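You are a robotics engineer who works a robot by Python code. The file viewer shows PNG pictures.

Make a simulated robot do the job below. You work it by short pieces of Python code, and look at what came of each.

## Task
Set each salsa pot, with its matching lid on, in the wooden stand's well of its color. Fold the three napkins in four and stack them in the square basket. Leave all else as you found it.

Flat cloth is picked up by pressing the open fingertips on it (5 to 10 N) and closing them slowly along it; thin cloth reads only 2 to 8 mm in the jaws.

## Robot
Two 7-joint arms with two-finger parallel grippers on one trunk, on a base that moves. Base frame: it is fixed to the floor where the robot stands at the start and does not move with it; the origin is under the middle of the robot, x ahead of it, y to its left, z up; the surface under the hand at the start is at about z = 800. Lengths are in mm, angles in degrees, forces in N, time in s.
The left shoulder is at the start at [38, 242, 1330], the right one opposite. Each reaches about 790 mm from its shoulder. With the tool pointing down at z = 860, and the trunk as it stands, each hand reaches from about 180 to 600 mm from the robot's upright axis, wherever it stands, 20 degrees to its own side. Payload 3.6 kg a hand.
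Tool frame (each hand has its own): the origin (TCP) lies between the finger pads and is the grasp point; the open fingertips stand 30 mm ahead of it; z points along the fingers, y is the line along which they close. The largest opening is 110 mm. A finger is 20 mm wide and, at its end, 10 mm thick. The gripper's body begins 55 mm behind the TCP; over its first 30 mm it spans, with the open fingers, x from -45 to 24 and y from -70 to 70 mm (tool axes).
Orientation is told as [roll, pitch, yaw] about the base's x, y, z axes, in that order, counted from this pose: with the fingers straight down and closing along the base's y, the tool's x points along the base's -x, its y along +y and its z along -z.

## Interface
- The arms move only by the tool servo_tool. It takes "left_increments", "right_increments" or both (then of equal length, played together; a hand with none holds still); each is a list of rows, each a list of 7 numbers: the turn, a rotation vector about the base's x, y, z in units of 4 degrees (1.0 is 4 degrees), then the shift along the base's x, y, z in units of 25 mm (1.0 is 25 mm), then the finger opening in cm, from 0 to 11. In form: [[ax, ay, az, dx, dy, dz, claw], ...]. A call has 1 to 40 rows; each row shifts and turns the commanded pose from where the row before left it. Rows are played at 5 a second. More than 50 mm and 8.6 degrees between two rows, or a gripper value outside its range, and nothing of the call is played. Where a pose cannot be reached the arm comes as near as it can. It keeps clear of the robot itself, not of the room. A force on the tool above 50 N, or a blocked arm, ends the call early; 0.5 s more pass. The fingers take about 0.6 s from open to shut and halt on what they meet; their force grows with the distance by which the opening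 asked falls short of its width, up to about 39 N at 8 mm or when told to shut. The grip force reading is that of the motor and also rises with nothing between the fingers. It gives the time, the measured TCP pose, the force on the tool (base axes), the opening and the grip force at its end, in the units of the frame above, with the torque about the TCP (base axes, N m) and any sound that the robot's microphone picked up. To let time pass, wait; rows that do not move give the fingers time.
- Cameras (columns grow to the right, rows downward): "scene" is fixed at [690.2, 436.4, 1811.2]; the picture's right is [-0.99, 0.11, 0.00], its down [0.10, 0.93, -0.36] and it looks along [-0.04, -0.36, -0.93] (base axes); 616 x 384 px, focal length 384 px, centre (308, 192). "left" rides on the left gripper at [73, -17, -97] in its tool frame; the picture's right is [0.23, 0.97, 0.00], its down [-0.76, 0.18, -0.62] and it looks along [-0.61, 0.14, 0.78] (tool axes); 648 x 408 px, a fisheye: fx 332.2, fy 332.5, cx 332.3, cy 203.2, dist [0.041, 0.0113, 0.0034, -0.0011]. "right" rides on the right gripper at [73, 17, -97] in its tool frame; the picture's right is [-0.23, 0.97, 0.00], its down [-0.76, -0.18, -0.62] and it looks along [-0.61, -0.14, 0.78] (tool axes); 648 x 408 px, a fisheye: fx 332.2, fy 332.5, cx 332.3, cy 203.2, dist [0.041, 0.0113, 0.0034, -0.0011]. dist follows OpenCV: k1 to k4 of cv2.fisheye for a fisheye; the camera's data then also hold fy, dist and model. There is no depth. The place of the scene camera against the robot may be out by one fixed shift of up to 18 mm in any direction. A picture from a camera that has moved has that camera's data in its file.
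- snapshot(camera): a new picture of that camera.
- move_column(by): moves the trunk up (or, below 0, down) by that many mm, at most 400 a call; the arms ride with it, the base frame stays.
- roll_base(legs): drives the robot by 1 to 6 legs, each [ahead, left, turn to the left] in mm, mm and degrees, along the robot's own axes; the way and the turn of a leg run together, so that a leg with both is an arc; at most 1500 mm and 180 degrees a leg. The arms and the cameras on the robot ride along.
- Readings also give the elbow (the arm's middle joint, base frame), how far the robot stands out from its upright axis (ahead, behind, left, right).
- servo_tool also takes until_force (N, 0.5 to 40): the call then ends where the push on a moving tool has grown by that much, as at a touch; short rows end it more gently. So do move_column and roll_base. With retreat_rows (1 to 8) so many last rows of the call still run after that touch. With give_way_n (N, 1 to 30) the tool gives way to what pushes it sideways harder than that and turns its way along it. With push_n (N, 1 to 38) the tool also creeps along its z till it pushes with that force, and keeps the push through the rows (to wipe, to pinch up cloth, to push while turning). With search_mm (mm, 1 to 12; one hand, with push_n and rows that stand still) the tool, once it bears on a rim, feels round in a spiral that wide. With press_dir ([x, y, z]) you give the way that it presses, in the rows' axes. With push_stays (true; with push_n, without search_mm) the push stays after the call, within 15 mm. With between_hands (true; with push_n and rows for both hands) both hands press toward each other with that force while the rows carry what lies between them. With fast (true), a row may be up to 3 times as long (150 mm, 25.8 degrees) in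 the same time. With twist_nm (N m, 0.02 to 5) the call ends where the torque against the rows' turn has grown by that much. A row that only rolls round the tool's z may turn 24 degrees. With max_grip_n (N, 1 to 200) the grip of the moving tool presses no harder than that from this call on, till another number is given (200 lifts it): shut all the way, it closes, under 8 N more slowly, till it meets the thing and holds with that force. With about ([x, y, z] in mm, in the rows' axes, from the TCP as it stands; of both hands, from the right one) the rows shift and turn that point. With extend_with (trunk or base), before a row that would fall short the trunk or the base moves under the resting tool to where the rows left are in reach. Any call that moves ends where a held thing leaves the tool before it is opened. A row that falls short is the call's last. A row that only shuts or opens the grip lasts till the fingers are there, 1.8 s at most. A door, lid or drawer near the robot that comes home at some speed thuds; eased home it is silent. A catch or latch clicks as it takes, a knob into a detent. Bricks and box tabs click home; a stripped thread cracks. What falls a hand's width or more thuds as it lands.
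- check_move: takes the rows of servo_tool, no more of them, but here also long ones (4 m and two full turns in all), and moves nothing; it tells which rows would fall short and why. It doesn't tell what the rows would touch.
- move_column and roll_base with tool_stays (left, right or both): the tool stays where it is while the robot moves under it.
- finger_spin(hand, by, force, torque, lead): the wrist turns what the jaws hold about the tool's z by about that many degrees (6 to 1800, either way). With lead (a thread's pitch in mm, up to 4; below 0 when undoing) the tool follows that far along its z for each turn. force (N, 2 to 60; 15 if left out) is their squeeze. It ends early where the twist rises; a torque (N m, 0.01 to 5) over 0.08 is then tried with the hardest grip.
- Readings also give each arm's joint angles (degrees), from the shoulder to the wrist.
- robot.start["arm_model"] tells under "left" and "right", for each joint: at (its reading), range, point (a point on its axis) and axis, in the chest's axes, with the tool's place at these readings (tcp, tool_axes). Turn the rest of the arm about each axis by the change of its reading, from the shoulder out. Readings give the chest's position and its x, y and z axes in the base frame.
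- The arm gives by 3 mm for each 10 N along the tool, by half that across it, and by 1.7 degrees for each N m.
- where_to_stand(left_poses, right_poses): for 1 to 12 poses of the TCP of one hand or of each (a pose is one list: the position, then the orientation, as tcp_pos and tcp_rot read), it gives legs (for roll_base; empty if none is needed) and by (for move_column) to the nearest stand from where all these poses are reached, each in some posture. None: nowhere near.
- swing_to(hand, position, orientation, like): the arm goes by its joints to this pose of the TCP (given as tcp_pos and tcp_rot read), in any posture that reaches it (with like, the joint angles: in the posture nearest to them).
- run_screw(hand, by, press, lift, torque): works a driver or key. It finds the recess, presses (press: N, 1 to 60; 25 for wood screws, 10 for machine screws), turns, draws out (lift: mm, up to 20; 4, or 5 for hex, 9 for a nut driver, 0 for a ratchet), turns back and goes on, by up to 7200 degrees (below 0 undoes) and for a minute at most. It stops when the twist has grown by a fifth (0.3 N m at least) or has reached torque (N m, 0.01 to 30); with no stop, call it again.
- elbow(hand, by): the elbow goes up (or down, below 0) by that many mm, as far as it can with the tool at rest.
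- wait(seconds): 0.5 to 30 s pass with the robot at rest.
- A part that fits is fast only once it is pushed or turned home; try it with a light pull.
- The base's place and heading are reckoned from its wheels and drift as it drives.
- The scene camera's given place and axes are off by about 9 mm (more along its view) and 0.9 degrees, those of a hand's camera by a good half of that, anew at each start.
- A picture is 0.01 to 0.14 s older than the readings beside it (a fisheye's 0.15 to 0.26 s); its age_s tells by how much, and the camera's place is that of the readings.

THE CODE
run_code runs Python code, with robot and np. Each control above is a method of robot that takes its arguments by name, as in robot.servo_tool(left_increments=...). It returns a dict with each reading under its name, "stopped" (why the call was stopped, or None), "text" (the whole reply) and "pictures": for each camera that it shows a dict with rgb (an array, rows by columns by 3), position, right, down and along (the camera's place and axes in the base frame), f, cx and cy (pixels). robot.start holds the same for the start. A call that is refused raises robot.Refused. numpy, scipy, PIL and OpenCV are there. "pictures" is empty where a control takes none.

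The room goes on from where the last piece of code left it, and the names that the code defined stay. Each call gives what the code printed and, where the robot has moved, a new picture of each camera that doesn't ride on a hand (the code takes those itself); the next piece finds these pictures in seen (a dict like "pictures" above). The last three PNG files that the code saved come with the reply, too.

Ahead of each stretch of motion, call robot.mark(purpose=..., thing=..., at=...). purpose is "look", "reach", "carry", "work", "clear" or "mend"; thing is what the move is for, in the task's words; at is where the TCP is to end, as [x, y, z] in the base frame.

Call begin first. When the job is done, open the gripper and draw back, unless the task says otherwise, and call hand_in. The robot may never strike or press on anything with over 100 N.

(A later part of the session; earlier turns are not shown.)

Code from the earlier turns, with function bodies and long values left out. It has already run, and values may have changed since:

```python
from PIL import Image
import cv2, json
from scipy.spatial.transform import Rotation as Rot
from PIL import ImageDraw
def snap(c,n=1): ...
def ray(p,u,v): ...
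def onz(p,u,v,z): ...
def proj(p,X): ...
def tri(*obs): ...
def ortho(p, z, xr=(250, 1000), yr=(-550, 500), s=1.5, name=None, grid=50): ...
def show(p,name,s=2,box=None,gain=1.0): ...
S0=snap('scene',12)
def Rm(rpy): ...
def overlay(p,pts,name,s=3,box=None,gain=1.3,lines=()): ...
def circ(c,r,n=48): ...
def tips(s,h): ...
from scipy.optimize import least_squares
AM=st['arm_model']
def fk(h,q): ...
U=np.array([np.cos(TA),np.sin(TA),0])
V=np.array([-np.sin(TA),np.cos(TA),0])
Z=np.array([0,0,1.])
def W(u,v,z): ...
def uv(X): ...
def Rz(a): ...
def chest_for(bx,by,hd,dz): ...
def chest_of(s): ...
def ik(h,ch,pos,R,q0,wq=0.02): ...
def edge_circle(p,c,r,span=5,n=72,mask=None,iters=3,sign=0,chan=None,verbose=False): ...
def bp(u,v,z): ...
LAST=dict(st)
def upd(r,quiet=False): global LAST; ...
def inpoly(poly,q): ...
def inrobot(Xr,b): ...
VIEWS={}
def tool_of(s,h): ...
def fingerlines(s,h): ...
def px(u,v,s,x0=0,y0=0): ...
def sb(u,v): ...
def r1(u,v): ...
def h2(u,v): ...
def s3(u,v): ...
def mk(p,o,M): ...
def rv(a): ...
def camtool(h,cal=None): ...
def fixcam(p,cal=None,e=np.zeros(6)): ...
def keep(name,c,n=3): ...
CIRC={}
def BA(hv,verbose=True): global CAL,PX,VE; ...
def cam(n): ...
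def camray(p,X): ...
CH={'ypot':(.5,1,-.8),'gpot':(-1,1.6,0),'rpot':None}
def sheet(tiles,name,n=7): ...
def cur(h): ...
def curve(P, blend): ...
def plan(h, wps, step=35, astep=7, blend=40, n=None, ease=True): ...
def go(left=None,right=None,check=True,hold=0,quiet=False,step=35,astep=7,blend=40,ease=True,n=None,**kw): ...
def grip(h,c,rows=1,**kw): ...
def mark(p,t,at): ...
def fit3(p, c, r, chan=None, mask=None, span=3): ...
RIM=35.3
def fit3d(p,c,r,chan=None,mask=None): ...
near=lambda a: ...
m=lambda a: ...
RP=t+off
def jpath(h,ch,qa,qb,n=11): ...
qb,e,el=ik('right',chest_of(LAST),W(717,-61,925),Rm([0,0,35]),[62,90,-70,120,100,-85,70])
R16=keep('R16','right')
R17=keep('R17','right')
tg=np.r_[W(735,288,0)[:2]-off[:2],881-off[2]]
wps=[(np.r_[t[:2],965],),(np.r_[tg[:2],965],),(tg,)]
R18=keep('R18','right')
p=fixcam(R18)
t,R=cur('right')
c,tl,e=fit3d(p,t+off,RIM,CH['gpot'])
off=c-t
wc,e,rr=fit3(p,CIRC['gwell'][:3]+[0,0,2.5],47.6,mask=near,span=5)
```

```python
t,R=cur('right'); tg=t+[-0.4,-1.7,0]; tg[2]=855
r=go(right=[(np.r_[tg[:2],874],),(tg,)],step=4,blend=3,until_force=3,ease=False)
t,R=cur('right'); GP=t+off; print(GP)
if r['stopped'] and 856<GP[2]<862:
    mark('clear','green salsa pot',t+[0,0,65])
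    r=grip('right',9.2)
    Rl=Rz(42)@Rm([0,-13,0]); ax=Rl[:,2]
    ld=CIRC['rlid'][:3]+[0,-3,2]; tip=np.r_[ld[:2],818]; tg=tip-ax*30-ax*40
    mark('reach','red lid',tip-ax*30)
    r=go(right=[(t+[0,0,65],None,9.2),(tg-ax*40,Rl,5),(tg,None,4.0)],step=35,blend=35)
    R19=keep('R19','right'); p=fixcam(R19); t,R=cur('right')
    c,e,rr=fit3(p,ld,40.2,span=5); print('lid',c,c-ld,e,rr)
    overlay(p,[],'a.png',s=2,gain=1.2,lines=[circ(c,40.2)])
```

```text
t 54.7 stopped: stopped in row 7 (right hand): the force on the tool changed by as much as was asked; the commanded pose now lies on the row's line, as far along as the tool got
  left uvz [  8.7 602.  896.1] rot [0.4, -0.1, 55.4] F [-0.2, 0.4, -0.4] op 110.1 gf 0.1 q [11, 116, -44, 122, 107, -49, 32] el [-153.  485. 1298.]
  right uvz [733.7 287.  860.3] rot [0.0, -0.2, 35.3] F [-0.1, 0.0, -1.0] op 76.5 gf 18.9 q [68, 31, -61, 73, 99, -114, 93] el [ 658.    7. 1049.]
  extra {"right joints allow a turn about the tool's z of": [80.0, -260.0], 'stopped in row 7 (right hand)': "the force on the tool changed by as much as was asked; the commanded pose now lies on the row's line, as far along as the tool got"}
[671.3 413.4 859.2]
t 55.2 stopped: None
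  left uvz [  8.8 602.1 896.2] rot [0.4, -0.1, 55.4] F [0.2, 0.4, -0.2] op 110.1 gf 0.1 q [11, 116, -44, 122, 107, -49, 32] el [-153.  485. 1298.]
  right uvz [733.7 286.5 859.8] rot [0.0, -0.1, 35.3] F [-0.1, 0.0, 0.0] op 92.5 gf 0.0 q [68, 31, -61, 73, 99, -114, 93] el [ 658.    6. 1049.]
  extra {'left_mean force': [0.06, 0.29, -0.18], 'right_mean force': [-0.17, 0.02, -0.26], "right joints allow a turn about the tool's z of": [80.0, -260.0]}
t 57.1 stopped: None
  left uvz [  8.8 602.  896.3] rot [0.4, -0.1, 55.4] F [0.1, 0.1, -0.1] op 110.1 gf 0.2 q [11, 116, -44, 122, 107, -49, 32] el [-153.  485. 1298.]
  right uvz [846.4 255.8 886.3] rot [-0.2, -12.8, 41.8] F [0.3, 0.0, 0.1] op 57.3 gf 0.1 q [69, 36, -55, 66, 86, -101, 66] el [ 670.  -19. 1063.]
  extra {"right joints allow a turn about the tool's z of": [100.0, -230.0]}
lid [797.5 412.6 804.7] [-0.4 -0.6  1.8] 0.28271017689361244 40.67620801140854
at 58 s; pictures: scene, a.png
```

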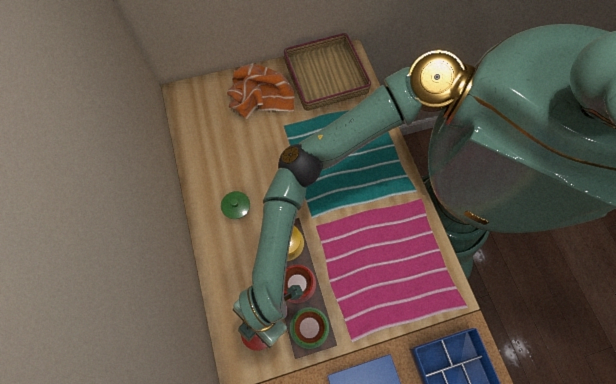

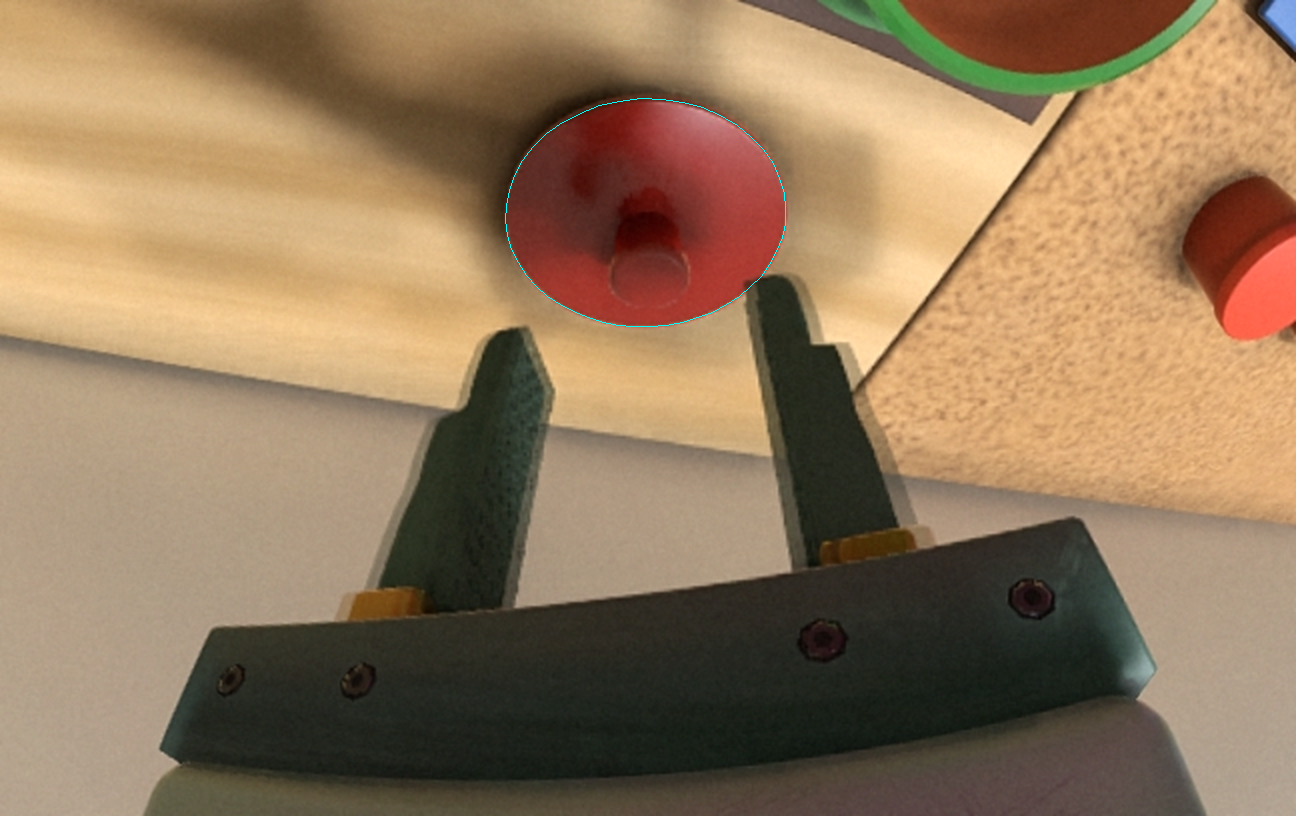

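```python
ax=Rl[:,2]; tip=np.r_[c[:2],817.5]+Rz(42)[:,0]*1.2; tg=tip-ax*30
r=go(right=[(tg-ax*20,Rl,3.8),(tg,None,3.6)],step=18)
r=grip('right',0.0,max_grip_n=15)
R20=keep('R20','right'); p=fixcam(R20); t,R=cur('right'); m=lambda a: abs((a-222+180)%360-180)<115
lc,e,rr=fit3(p,c,40.2,mask=m); loff=lc-t; print('lid',loff,e,rr)
if 17<r['right_opening']<23:
    tg=RP+[0,0,3.2+20]-loff
    mark('carry','red lid',tg-[0,0,20])
    r=go(right=[(np.r_[t[:2],tg[2]+25],),(tg+[0,0,25],),(tg,)],step=35,blend=30)
    R21=keep('R21','right'); p=fixcam(R21); t,R=cur('right')
    lc,e,rr=fit3(p,t+loff,40.2,mask=m); loff=lc-t; print('lid',lc,loff,e,rr)
    wc,e,rr=fit3(p,np.r_[RP[:2],815],47.6,mask=lambda a: abs((a-222+180)%360-180)<70); print('ring',wc,e,RP)
    overlay(p,[],'a.png',s=3,box=(120,0,560,300),gain=1.4,lines=[circ(lc,40.2),circ(wc,47.6),circ(RP,39)])
```

```text
t 58.9 stopped: None
  left uvz [  8.8 602.1 896.2] rot [0.4, -0.1, 55.4] F [0.1, 0.2, -0.3] op 110.1 gf 0.0 q [11, 116, -44, 122, 107, -49, 32] el [-153.  485. 1298.]
  right uvz [853.3 260.2 846.9] rot [0.4, -13.2, 42.0] F [0.3, 0.0, 0.2] op 36.5 gf 0.1 q [67, 34, -55, 59, 81, -93, 60] el [ 662.   -9. 1050.]
  extra {"right joints allow a turn about the tool's z of": [110.0, -230.0]}
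t 60.1 stopped: None
  left uvz [  8.8 602.  896.2] rot [0.4, -0.1, 55.4] F [0.2, 0.3, 0.0] op 110.1 gf 0.0 q [11, 116, -44, 122, 107, -49, 32] el [-153.  485. 1298.]
  right uvz [853.3 260.  847. ] rot [0.3, -13.1, 42.0] F [0.2, -0.8, 1.0] op 20.2 gf 13.2 q [67, 33, -55, 59, 81, -93, 59] el [ 662.   -8. 1050.]
  extra {'left_mean force': [0.05, 0.09, -0.11], 'right_mean force': [0.24, -0.01, 0.21], "right joints allow a turn about the tool's z of": [110.0, -230.0]}
lid [  4.    2.9 -42.4] 0.3306252028150425 40.180485718550464
t 62.4 stopped: None
  left uvz [  8.9 602.1 896.2] rot [0.4, -0.1, 55.4] F [0.3, 0.1, -0.3] op 110.1 gf 0.1 q [11, 116, -44, 122, 107, -49, 32] el [-153.  485. 1298.]
  right uvz [730.5 175.1 924.8] rot [0.3, -13.0, 42.0] F [0.3, 0.0, -1.1] op 19.8 gf 13.2 q [62, 58, -56, 111, 98, -111, 95] el [ 674. -136. 1079.]
  extra {"right joints allow a turn about the tool's z of": [70.0, -270.0]}
lid [690.9 305.8 882.9] [  3.5   2.9 -41.9] 0.31034349038666065 40.352454988661286
ring [690.8 307.8 814.3] 0.08449994703749653 [692.2 306.  859.4]
at 62 s; pictures: scene, a.png
```

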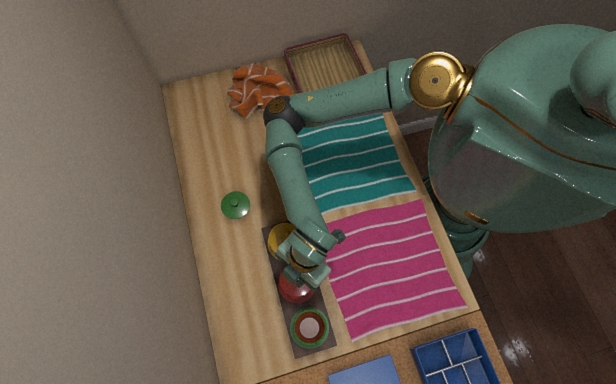

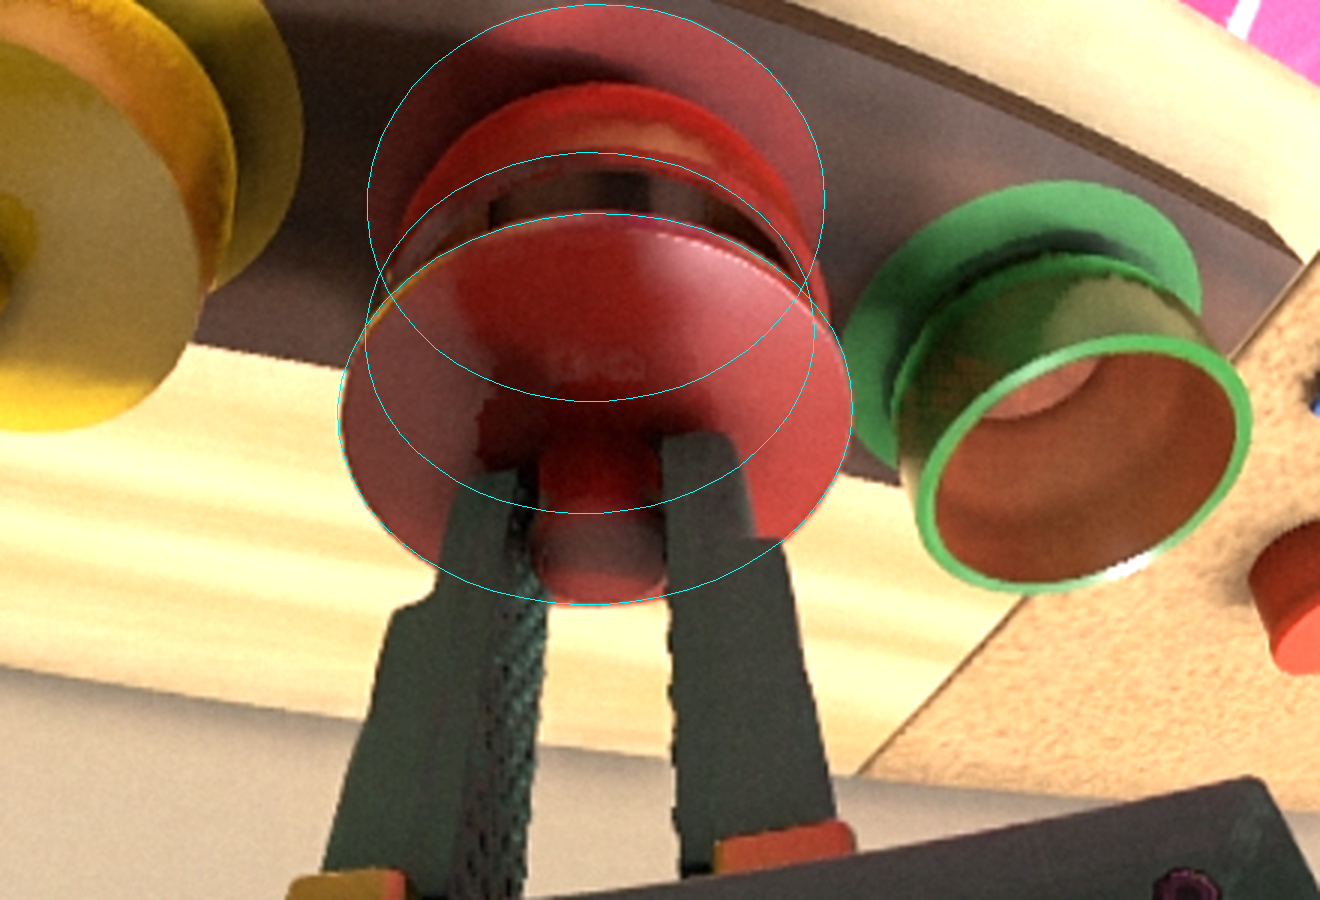

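```python
t,R=cur('right'); tg=t+[0,1.9,0]; tg[2]=899
r=go(right=[(np.r_[tg[:2],918],),(tg,)],step=4,blend=3,until_force=3,ease=False)
t,R=cur('right'); print('lid edge',t+loff)
if r['stopped'] and (t+loff)[2]<865:
    mark('clear','red lid',t+[0,0,45])
    r=grip('right',4.0)
    ld=CIRC['glid'][:3]+[0,0,1]; tg=np.r_[ld[:2],885]
    mark('reach','green lid',np.r_[tg[:2],846])
    r=go(right=[(t+[0,0,48],None,4),(np.r_[tg[:2],950],[0,0,35],4),(tg,None,4.0)],step=38,blend=35)
    R22=keep('R22','right'); p=fixcam(R22); t,R=cur('right')
    c,e,rr=fit3(p,ld,40.2,span=5); print('lid',c,c-ld,e,rr)
    overlay(p,[],'a.png',s=2,gain=1.2,lines=[circ(c,40.2)])
```

```text
t 64.4 stopped: stopped in row 7 (right hand): the force on the tool changed by as much as was asked; the commanded pose now lies on the row's line, as far along as the tool got
  left uvz [  8.8 601.9 896.2] rot [0.4, -0.1, 55.4] F [0.1, 0.0, 0.2] op 110.1 gf 0.1 q [11, 116, -44, 122, 107, -49, 32] el [-153.  485. 1298.]
  right uvz [731.8 177.8 904.7] rot [0.3, -13.0, 42.1] F [0.3, 0.0, -0.7] op 19.8 gf 12.6 q [59, 56, -56, 109, 94, -108, 93] el [ 671. -133. 1070.]
  extra {"right joints allow a turn about the tool's z of": [80.0, -260.0], 'stopped in row 7 (right hand)': "the force on the tool changed by as much as was asked; the commanded pose now lies on the row's line, as far along as the tool got"}
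lid edge [691.7 308.7 862.8]
t 64.9 stopped: None
  left uvz [  8.8 602.1 896.2] rot [0.4, -0.1, 55.4] F [0.3, 0.4, 0.2] op 110.1 gf 0.0 q [11, 116, -44, 122, 107, -49, 32] el [-153.  485. 1298.]
  right uvz [731.9 177.3 904. ] rot [0.3, -13.0, 42.1] F [0.3, 0.1, 0.0] op 40.0 gf 0.0 q [59, 57, -56, 109, 94, -108, 93] el [ 671. -134. 1070.]
  extra {'left_mean force': [0.22, 0.26, 0.12], 'right_mean force': [0.27, -0.01, -0.03], "right joints allow a turn about the tool's z of": [80.0, -260.0]}
t 67.7 stopped: None
  left uvz [  8.8 602.  896.3] rot [0.4, -0.1, 55.4] F [0.1, 0.2, 0.2] op 110.1 gf 0.1 q [11, 116, -44, 122, 107, -49, 32] el [-153.  485. 1298.]
  right uvz [841.1 -70.8 884.8] rot [-0.2, 0.1, 34.9] F [-0.2, 0.1, 0.0] op 40.0 gf 0.0 q [48, 85, -54, 89, 113, -90, 50] el [ 634. -258. 1151.]
  extra {"right joints allow a turn about the tool's z of": [120.0, -220.0]}
lid [839.7  80.5 803.9] [-1.6 -0.1  1.2] 0.29769911245827885 40.4667043198681
at 68 s; pictures: scene, a.png
```

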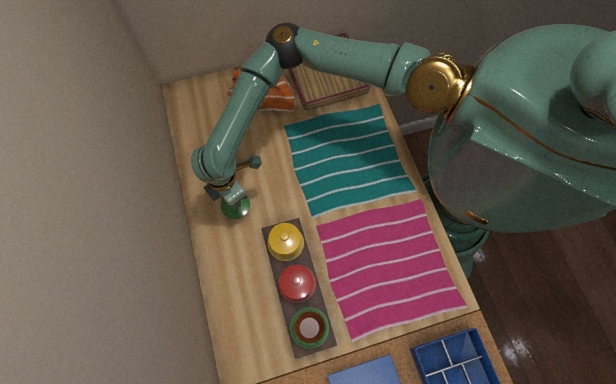

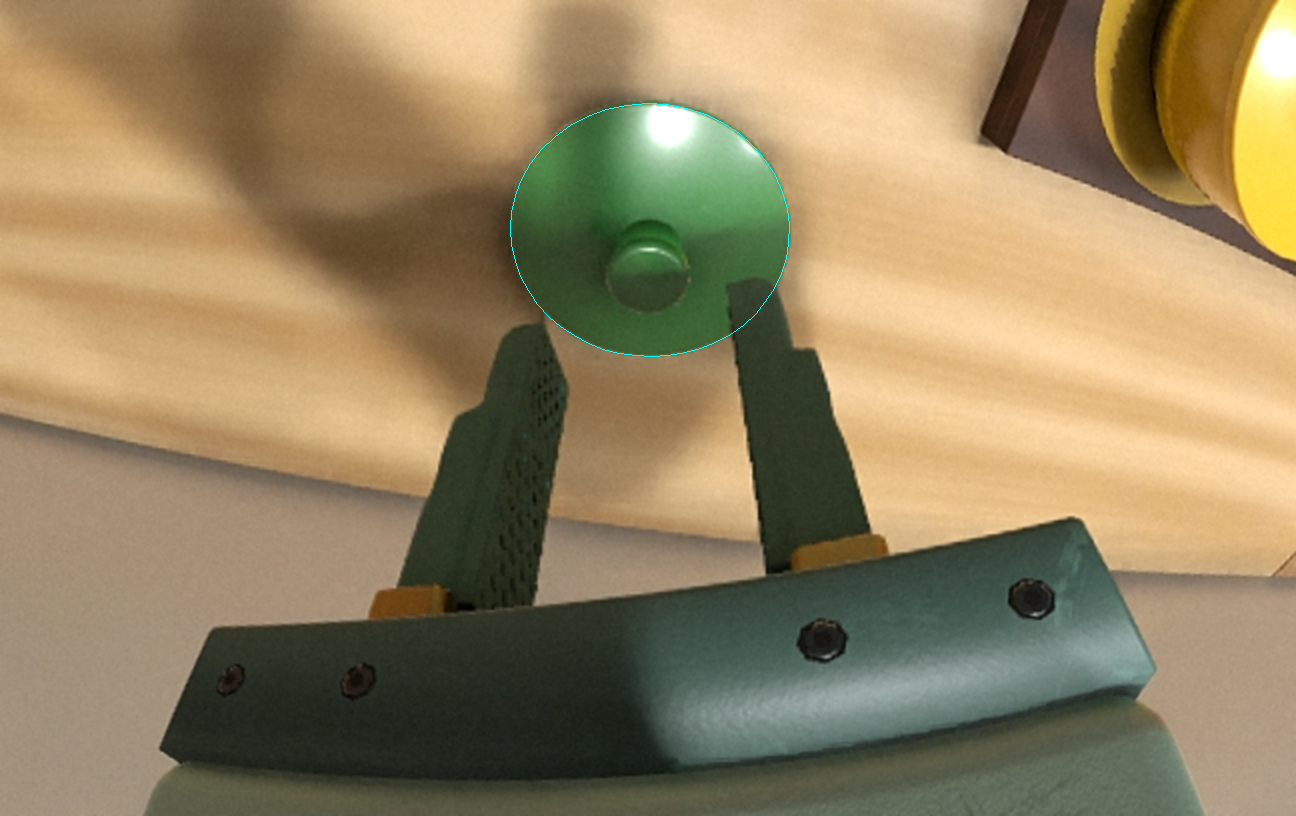

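```python
tg=np.r_[c[:2],845.5]
r=go(right=[(tg+[0,0,20],[0,0,35],3.8),(tg,None,3.6)],step=18)
r=grip('right',0.0,max_grip_n=15)
R23=keep('R23','right'); p=fixcam(R23); t,R=cur('right'); m=lambda a: abs((a-215+180)%360-180)<115
lc,e,rr=fit3(p,c,40.2,mask=m); loff=lc-t; print('lid',loff,e,rr)
if 17<r['right_opening']<23:
    tg=GP+[0,0,3.2+20]-loff
    mark('carry','green lid',tg-[0,0,20])
    r=go(right=[(np.r_[t[:2],968],),(np.r_[tg[:2],968],),(tg,)],step=38,blend=45)
    R24=keep('R24','right'); p=fixcam(R24); t,R=cur('right')
    lc,e,rr=fit3(p,t+loff,40.2,mask=m); loff=lc-t; print('lid',lc,loff,e,rr)
    wc,e,rr=fit3(p,np.r_[GP[:2],815],47.6,mask=lambda a: abs((a-215+180)%360-180)<65); print('ring',wc,e,GP)
    overlay(p,[],'a.png',s=3,box=(120,0,560,300),gain=1.4,lines=[circ(lc,40.2),circ(wc,47.6),circ(GP,39)])
```

```text
t 68.8 stopped: None
  left uvz [  8.8 601.9 896.3] rot [0.4, -0.1, 55.4] F [0.2, 0.3, 0.3] op 110.1 gf 0.2 q [11, 116, -44, 122, 107, -49, 32] el [-153.  485. 1298.]
  right uvz [841.2 -71.4 845.3] rot [0.2, -0.2, 34.9] F [0.0, -0.2, 0.0] op 37.1 gf 0.0 q [44, 82, -56, 86, 109, -83, 47] el [ 636. -252. 1136.]
  extra {"right joints allow a turn about the tool's z of": [120.0, -220.0]}
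t 70.6 stopped: None
  left uvz [  8.9 602.  896.3] rot [0.4, -0.1, 55.4] F [0.4, 0.1, 0.2] op 110.1 gf 0.0 q [11, 116, -44, 122, 107, -49, 32] el [-153.  485. 1298.]
  right uvz [840.7 -72.  846. ] rot [0.1, -0.2, 34.9] F [0.0, 0.1, 0.1] op 19.8 gf 11.6 q [44, 83, -56, 86, 109, -83, 47] el [ 636. -252. 1137.]
  extra {'left_mean force': [0.14, 0.2, 0.18], 'right_mean force': [0.03, -0.04, 0.15], "right joints allow a turn about the tool's z of": [120.0, -220.0]}
lid [  0.5  -0.5 -41.1] 0.28466230556202277 40.505630971683175
t 74.0 stopped: None
  left uvz [  8.9 602.  896.2] rot [0.4, -0.1, 55.4] F [0.1, 0.4, 0.1] op 110.1 gf 0.0 q [11, 116, -44, 122, 107, -49, 32] el [-153.  485. 1298.]
  right uvz [733.5 287.9 923.9] rot [0.2, -0.3, 35.0] F [0.0, -0.1, -0.7] op 19.8 gf 12.1 q [75, 33, -62, 78, 109, -123, 101] el [ 671.    6. 1079.]
  extra {"right joints allow a turn about the tool's z of": [70.0, -280.0]}
lid [670.8 414.2 883.2] [  0.6  -0.2 -40.7] 0.2888210841733354 40.31122422617806
ring [670.5 412.1 811.1] 0.07841492753929913 [671.3 413.4 859.2]
at 74 s; pictures: scene, a.png
```

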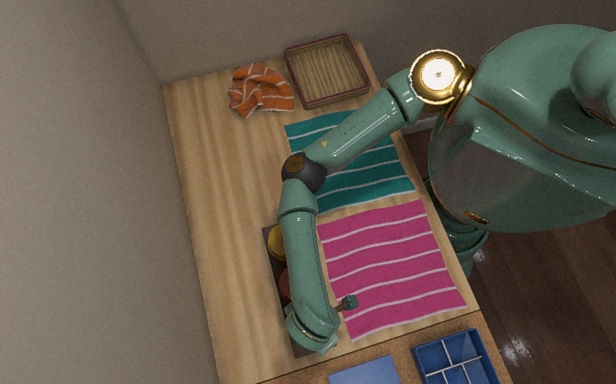

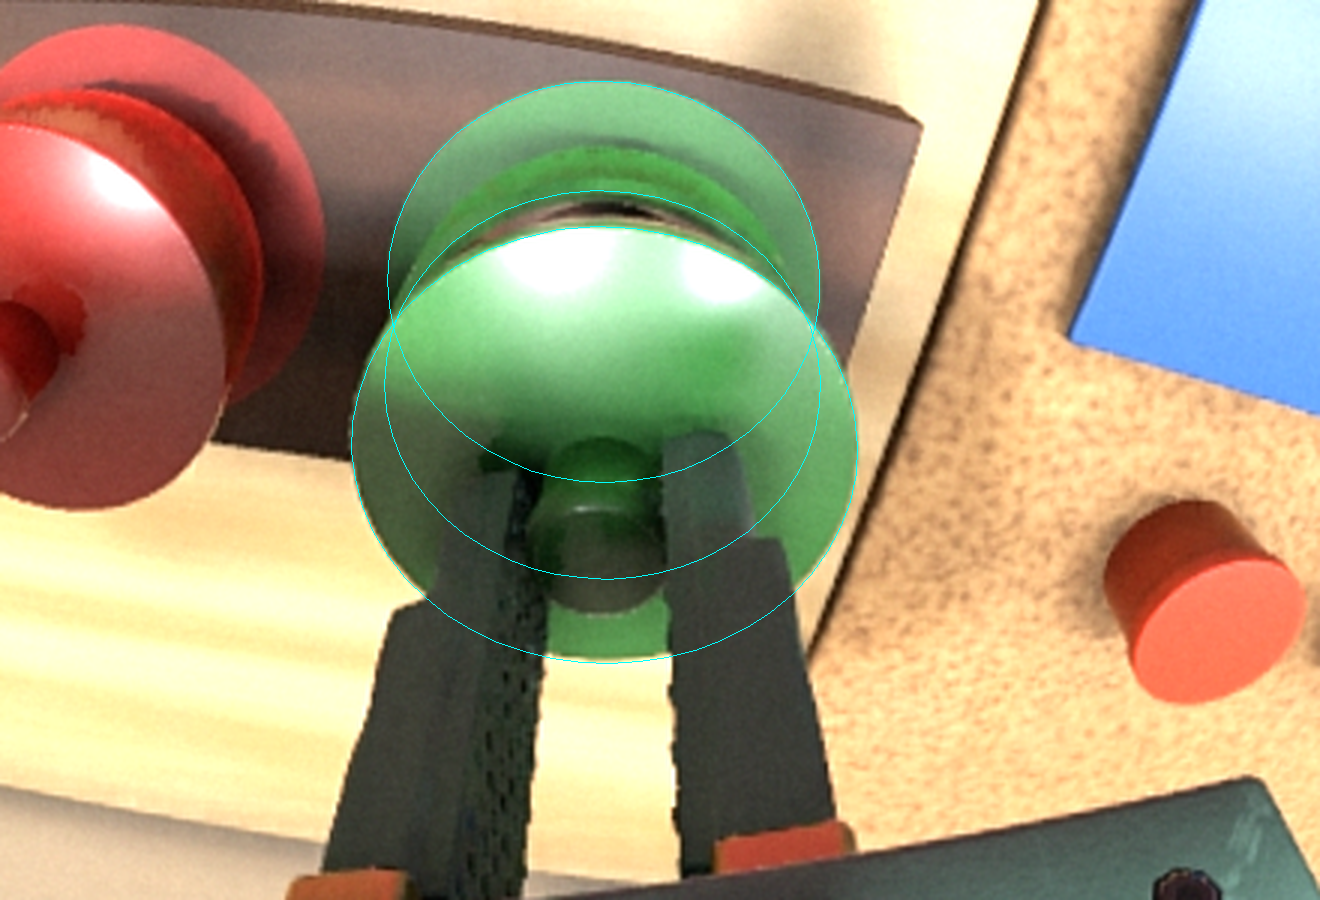

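```python
t,R=cur('right'); tg=t+[-0.3,-1.8,0]; tg[2]=897
r=go(right=[(np.r_[tg[:2],917],),(tg,)],step=4,blend=3,until_force=3,ease=False)
t,R=cur('right'); print('lid edge',t+loff)
if r['stopped'] and (t+loff)[2]<865:
    mark('clear','green lid',t+[0,0,45])
    r=grip('right',4.5,max_grip_n=200)
R25=keep('R25','right'); show(R25,'a.png')
def orthoT(p,z,ur=(300,1000),vr=(-560,380),s=1.6,name=None,grid=50,gain=1.3,pts=()):
    us=ur[1]-(np.arange(int((ur[1]-ur[0])*s))+.5)/s; vs=vr[1]-(np.arange(int((vr[1]-vr[0])*s))+.5)/s
    Vv,Uu=np.meshgrid(vs,us); X=Uu[...,None]*U+Vv[...,None]*V+z*Z; q=proj(p,X).astype(np.float32)
    im=cv2.remap(p['rgb'],q[...,0],q[...,1],cv2.INTER_CUBIC); I=Image.fromarray(np.clip(im*gain,0,255).astype(np.uint8))
    if grid:
        d=ImageDraw.Draw(I,'RGBA')
        for x in range(int(np.ceil(ur[0]/grid)*grid),int(ur[1]),grid):
            v=(ur[1]-x)*s; d.line([(0,v),(I.width,v)],fill=(255,255,255,60)); d.text((2,v-11),str(x),fill=(255,255,0,255))
        for y in range(int(np.ceil(vr[0]/grid)*grid),int(vr[1]),grid):
            u=(vr[1]-y)*s; d.line([(u,0),(u,I.height)],fill=(255,255,255,60)); d.text((u+2,2),str(y),fill=(255,255,0,255))
        for a in pts: u,v=(vr[1]-a[1])*s,(ur[1]-a[0])*s; d.ellipse([u-3,v-3,u+3,v+3],fill=(0,255,255,255))
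    if name: I.save(name)
    return I
orthoT(fixcam(S0),795,name='b.png')
```

```text
t 76.1 stopped: stopped in row 7 (right hand): the force on the tool changed by as much as was asked; the commanded pose now lies on the row's line, as far along as the tool got
  left uvz [  8.7 602.  896.1] rot [0.4, -0.1, 55.4] F [0.0, 0.3, 0.0] op 110.1 gf 0.0 q [11, 116, -44, 122, 107, -49, 32] el [-153.  485. 1298.]
  right uvz [732.9 286.  902.8] rot [0.2, -0.3, 35.0] F [0.1, 0.0, -0.9] op 19.8 gf 12.4 q [72, 33, -61, 77, 106, -120, 98] el [ 668.    4. 1069.]
  extra {"right joints allow a turn about the tool's z of": [80.0, -280.0], 'stopped in row 7 (right hand)': "the force on the tool changed by as much as was asked; the commanded pose now lies on the row's line, as far along as the tool got"}
lid edge [670.6 412.2 862.1]
t 76.6 stopped: None
  left uvz [  8.8 602.1 896.2] rot [0.4, -0.1, 55.4] F [0.0, 0.3, 0.0] op 110.1 gf 0.1 q [11, 116, -44, 122, 107, -49, 32] el [-153.  485. 1298.]
  right uvz [733.1 286.4 902.3] rot [0.2, -0.3, 35.0] F [0.2, 0.0, 0.0] op 45.1 gf 0.1 q [72, 33, -61, 77, 106, -120, 98] el [ 667.    4. 1068.]
  extra {'left_mean force': [-0.01, 0.19, -0.04], 'right_mean force': [0.11, 0.05, -0.29], "right joints allow a turn about the tool's z of": [80.0, -280.0]}
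at 77 s; pictures: scene, a.png, b.png
```

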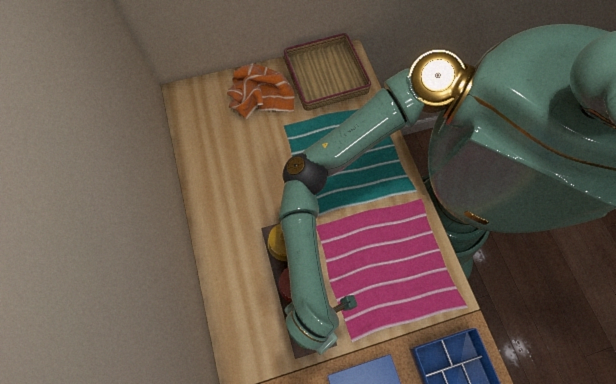

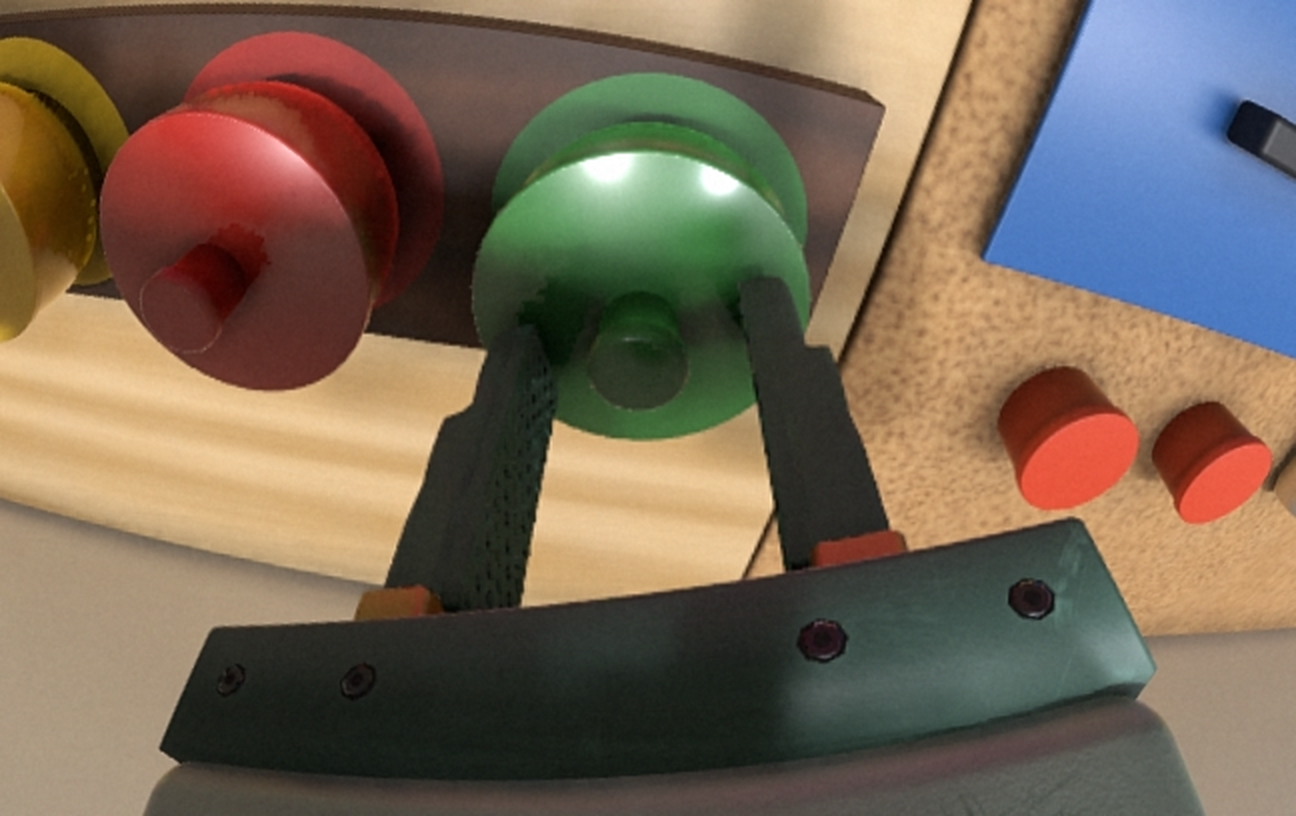

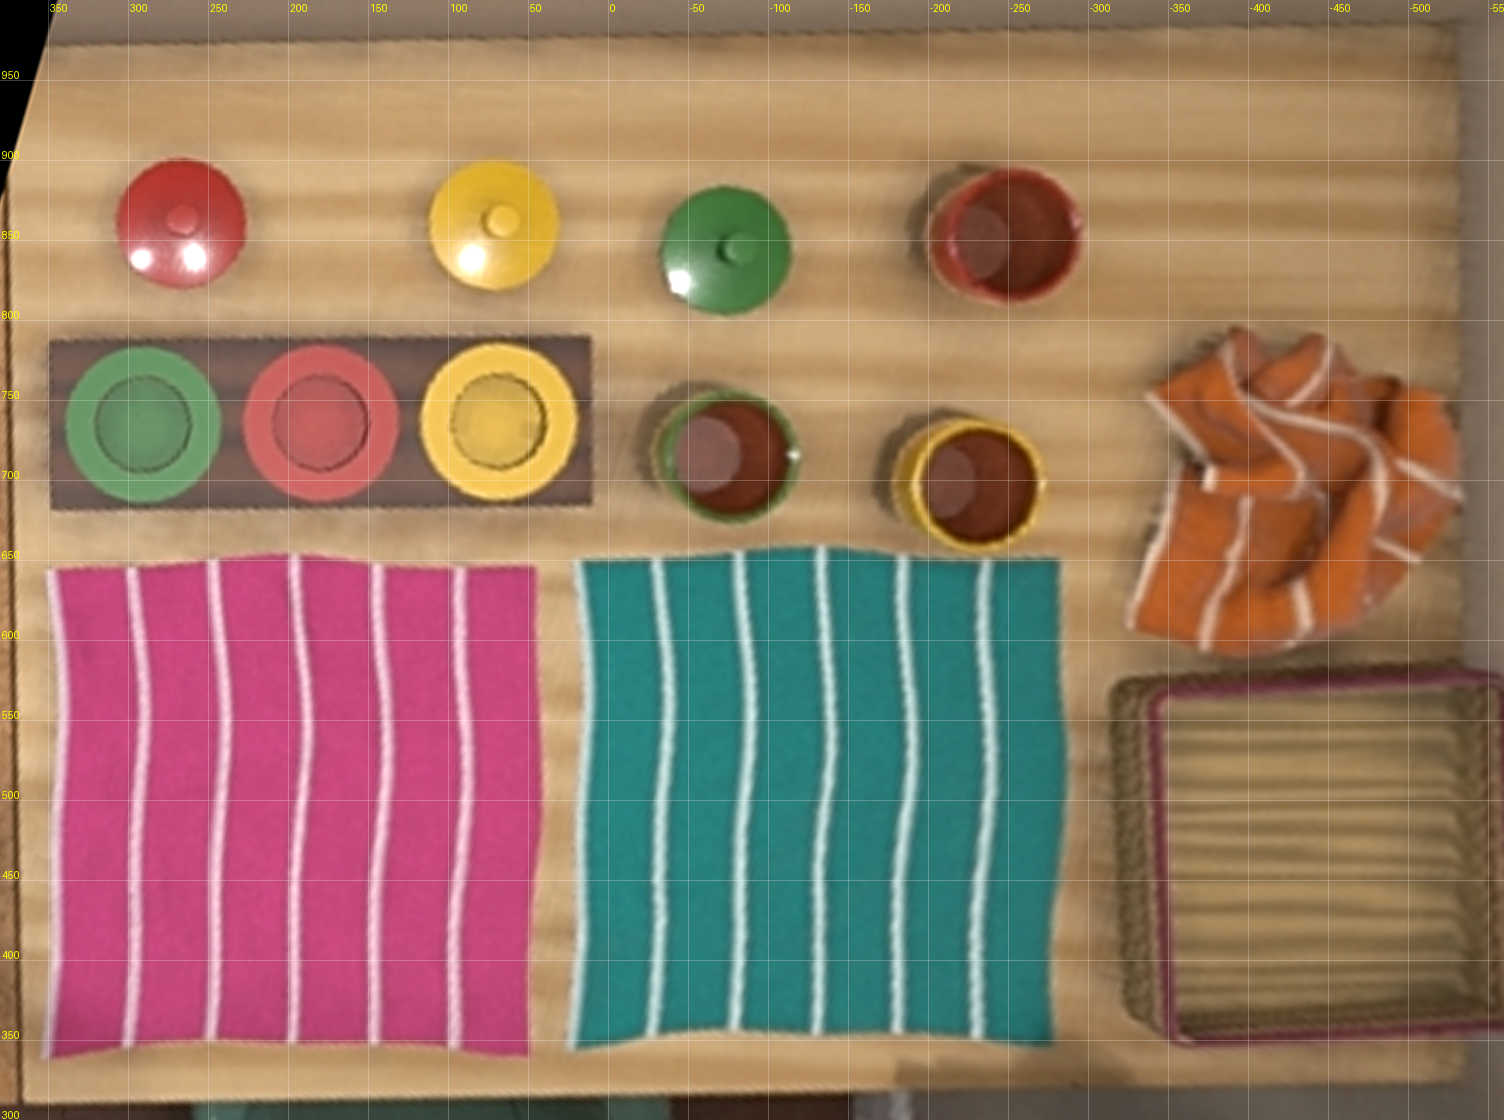

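```python
def swivel(h,ch,q):
    c,C=ch; p,R,pts=fk(h,q); S,E,Wr=[C@pts[i]+c for i in(1,3,5)]
    a=(Wr-S)/np.linalg.norm(Wr-S); d=-Z+a*a[2]; d/=np.linalg.norm(d); o=np.cross(d,a)*(1 if h=='right' else -1); e=E-S
    return np.degrees(np.arctan2(e@o,e@d)),np.linalg.norm(Wr-S)
for n in ['R1','R2','R3','R4','R6','R7','R8','R9','R10','R11','R12','R13','R14','R16','R17','R18','R19','R20','R21','R22','R23','R24','R25']:
    s=VIEWS[n]['state']; print(n,uv(s['right_tcp_pos']).round(),np.round(swivel('right',chest_of(s),s['right_joint angles'])),np.round(s['right_joint angles']).astype(int))
def ik_sw(h,ch,pos,R,sw,q0):
    c,C=ch; pt=C.T@(np.asarray(pos)-c); Rt=C.T@R; rg=np.array(AM[h]['range']); q0=np.clip(np.array(q0,float),rg[:,0]+1,rg[:,1]-1)
    def f(q):
        p,Rr,_=fk(h,q); return np.r_[p-pt,Rot.from_matrix(Rr@Rt.T).as_rotvec()*300,0.3*(swivel(h,ch,q)[0]-sw)]
    s=least_squares(f,q0,bounds=(rg[:,0],rg[:,1])); p,Rr,pts=fk(h,s.x)
    return s.x,round(float(np.linalg.norm(s.fun[:6])),1),uv(C@pts[3]+c).round()
b=W(135,20,0); ch=chest_for(b[0],b[1],20.3,0); YR,YL=100.3,-79.7
for sw in(30,45,60):
  for h,X,rot in(('right',(498,-260,823),[0,0,YR]),('right',(600,-260,1000),[0,0,YR]),('right',(463,-423,830),[0,0,10]),('right',(463,-423,1040),[0,0,10]),('left',(498,6,823),[0,0,YL]),('left',(600,6,1000),[0,0,YL]),('left',(492,333,823),[0,0,YL])):
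    print(sw,h,X,*ik_sw(h,ch,W(*X),Rm(rot),sw,[40,40,-50,100,100,-90,0]))
```

```text
R1 [ 540.  199. 1032.] [ 86. 366.] [  75   42  -90  117 -139  103 -138]
R2 [ 700. -211. 1095.] [126. 363.] [ 41 121 -71 117 119 -65  35]
R3 [ 700. -212.  945.] [144. 349.] [ 30 130 -70 120 125 -46  19]
R4 [ 699. -204.  848.] [149. 369.] [ 21 116 -71 116 104 -33  32]
R6 [735.  73. 882.] [140. 394.] [-42 131  11 110 117 -46  68]
R7 [737.  70. 859.] [142. 401.] [-46 131  11 108 114 -43  68]
R8 [859.  72. 880.] [139. 507.] [-57 130  23  77 139 -59  41]
R9 [858.  71. 844.] [141. 515.] [-63 131  25  74 138 -54  39]
R10 [737.  70. 921.] [136. 386.] [-34 129  10 112 122 -53  67]
R11 [737.  70. 902.] [137. 390.] [-38 129  10 111 119 -50  67]
R12 [ 847. -227.  905.] [131. 495.] [ 19 106 -50  81 134 -65  12]
R13 [ 847. -224.  848.] [129. 507.] [ 17  98 -50  77 127 -62  13]
R14 [735. 181. 882.] [134. 445.] [-57 140  32  96 124 -56  75]
R16 [717. -61. 924.] [106. 341.] [ 58 101 -68 122 111 -84  68]
R17 [715. -59. 848.] [111. 360.] [ 52  94 -74 118  97 -72  68]
R18 [734. 289. 882.] [ 66. 513.] [  71   32  -62   75  103 -117   95]
R19 [846. 256. 886.] [ 64. 535.] [  69   36  -55   66   86 -101   66]
R20 [853. 260. 847.] [ 63. 551.] [ 67  33 -55  59  81 -93  59]
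R21 [730. 175. 925.] [ 74. 388.] [  62   58  -56  111   98 -111   95]
R22 [841. -71. 885.] [ 99. 469.] [ 48  85 -54  89 113 -90  50]
R23 [841. -72. 846.] [101. 478.] [ 44  83 -56  86 109 -83  47]
R24 [733. 288. 924.] [ 66. 504.] [  75   33  -62   78  109 -123  101]
R25 [733. 286. 902.] [ 66. 506.] [  72   33  -61   77  106 -120   98]
30 right (498, -260, 823) [  -6.2   19.9   -0.2  100.6   55.6 -110.8  -40.3] 0.0 [ 216. -319. 1036.]
30 right (600, -260, 1000) [  19.7   28.7   -2.9  104.6  106.7 -164.     5. ] 0.0 [ 346. -339. 1076.]
30 right (463, -423, 830) [ -10.1   17.2   31.1   94.5   57.8 -111.9   18.9] 0.0 [ 192. -324. 1038.]
30 right (463, -423, 1040) [ -16.6   40.6   37.1  122.2  125.8 -164.    82. ] 0.5 [ 200. -434. 1110.]
30 left (498, 6, 823) [ 33.9  -9.9 -65.6  59.4  54.7 -99.1  -9.5] 0.0 [ 308.  215. 1077.]
30 left (600, 6, 1000) [  53.   -17.1  -51.5   57.5   74.5 -126.7   -1.5] 0.0 [ 382.  193. 1158.]
30 left (492, 333, 823) [  15.9   18.9  -23.1   83.7   56.8 -108.   -45.9] 0.0 [ 207.  369. 1045.]
45 right (498, -260, 823) [  -5.    31.   -10.8  100.6   61.  -103.9  -32.7] 0.0 [ 233. -367. 1059.]
45 right (600, -260, 1000) [  21.7   39.8  -13.6  104.6  101.5 -143.1   -2.6] 0.0 [ 352. -385. 1109.]
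45 right (463, -423, 830) [ -15.3   26.6   22.4   94.5   63.9 -104.9   25.6] 0.0 [ 182. -370. 1062.]
45 right (463, -423, 1040) [ -16.6   40.7   37.1  122.2  125.9 -164.    82.1] 0.0 [ 200. -435. 1110.]
45 left (498, 6, 823) [ 40.7  -7.7 -77.7  59.4  64.3 -94.   -4.9] 0.0 [ 332.  229. 1093.]
45 left (600, 6, 1000) [  59.1  -13.4  -63.2   57.5   84.3 -119.7    0.4] 0.0 [ 398.  213. 1176.]
45 left (492, 333, 823) [  21.1   27.3  -36.7   83.7   64.  -101.5  -39.8] 0.0 [ 218.  409. 1067.]
60 right (498, -260, 823) [ -1.   41.6 -23.3 100.6  65.  -95.3 -26.4] 0.0 [ 259. -405. 1088.]
60 right (600, -260, 1000) [  27.3   50.6  -27.3  104.6  100.5 -126.    -6.4] 0.0 [ 363. -421. 1151.]
60 right (463, -423, 830) [-19.1  36.7  13.8  94.5  68.6 -96.   31. ] 0.0 [ 183. -412. 1092.]
60 right (463, -423, 1040) [ -26.5   50.    36.8  122.2  112.8 -137.9   67.7] 0.0 [ 187. -470. 1155.]
60 left (498, 6, 823) [ 47.9  -6.9 -90.   59.4  73.1 -87.4  -1.7] 0.0 [ 355.  237. 1114.]
60 left (600, 6, 1000) [  65.7  -10.9  -75.1   57.5   93.1 -111.3    0.6] 0.0 [ 412.  226. 1200.]
60 left (492, 333, 823) [ 28.9  34.1 -52.2  83.7  70.  -93.1 -35.1] 0.0 [ 236.  441. 1095.]
at 77 s; pictures: none, as the robot has not moved
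```

```python
def leg_to(u,v,hd):
    x,y,h0=LAST['robot x, y, heading']; d=W(u,v,0)[:2]-[x,y]; ph=(hd+10.3)-h0; k=np.sinc(ph/360)
    a=Rz(-(h0+ph/2))[:2,:2]@d/k; return [float(a[0]),float(a[1]),float(ph)]
t,R=cur('right'); mark('clear','green lid',t+[0,0,150])
r=upd(robot.move_column(by=150))
R26=keep('R26','right')
mark('reach','teal napkin',W(738,-138,1052))
lg=leg_to(135,15,8); print(lg)
r=upd(robot.roll_base(legs=[lg])); print(r['robot x, y, heading'],r['chest position'])
R27=keep('R27','right'); L27=keep('L27','left'); S27=keep('S27','scene',6)
show(R26,'a.png'); show(R27,'b.png'); show(S27,'c.png',s=3,gain=1.3)
```

```text
t 79.1 stopped: None
  left uvz [   9.5  602.6 1045.5] rot [0.4, -0.1, 55.4] F [0.2, 0.3, 0.3] op 110.1 gf 0.1 q [-3, 111, -32, 116, 110, -56, 34] el [-170.  478. 1427.]
  right uvz [ 733.4  286.7 1051.8] rot [0.1, -0.3, 35.0] F [0.1, 0.0, 0.2] op 45.1 gf 0.0 q [72, 28, -68, 63, 105, -112, 88] el [ 637.   11. 1241.]
[-37.08486736786738, -17.087620918919278, -37.2]
t 81.3 stopped: None
  left uvz [ 346.2  551.1 1045.8] rot [0.4, -0.1, 18.5] F [0.1, 0.4, 0.1] op 110.1 gf 0.1 q [-3, 111, -32, 116, 110, -56, 34] el [ 129.  558. 1428.]
  right uvz [ 736.8 -136.  1052.8] rot [0.2, -0.4, -1.9] F [0.1, 0.3, 0.3] op 45.1 gf 0.1 q [72, 28, -68, 63, 105, -112, 88] el [ 495. -300. 1242.]
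[128.7, 38.1, 18.4] [146.3, 45.5, 1332.3]
at 81 s; pictures: scene, a.png, b.png, c.png
```

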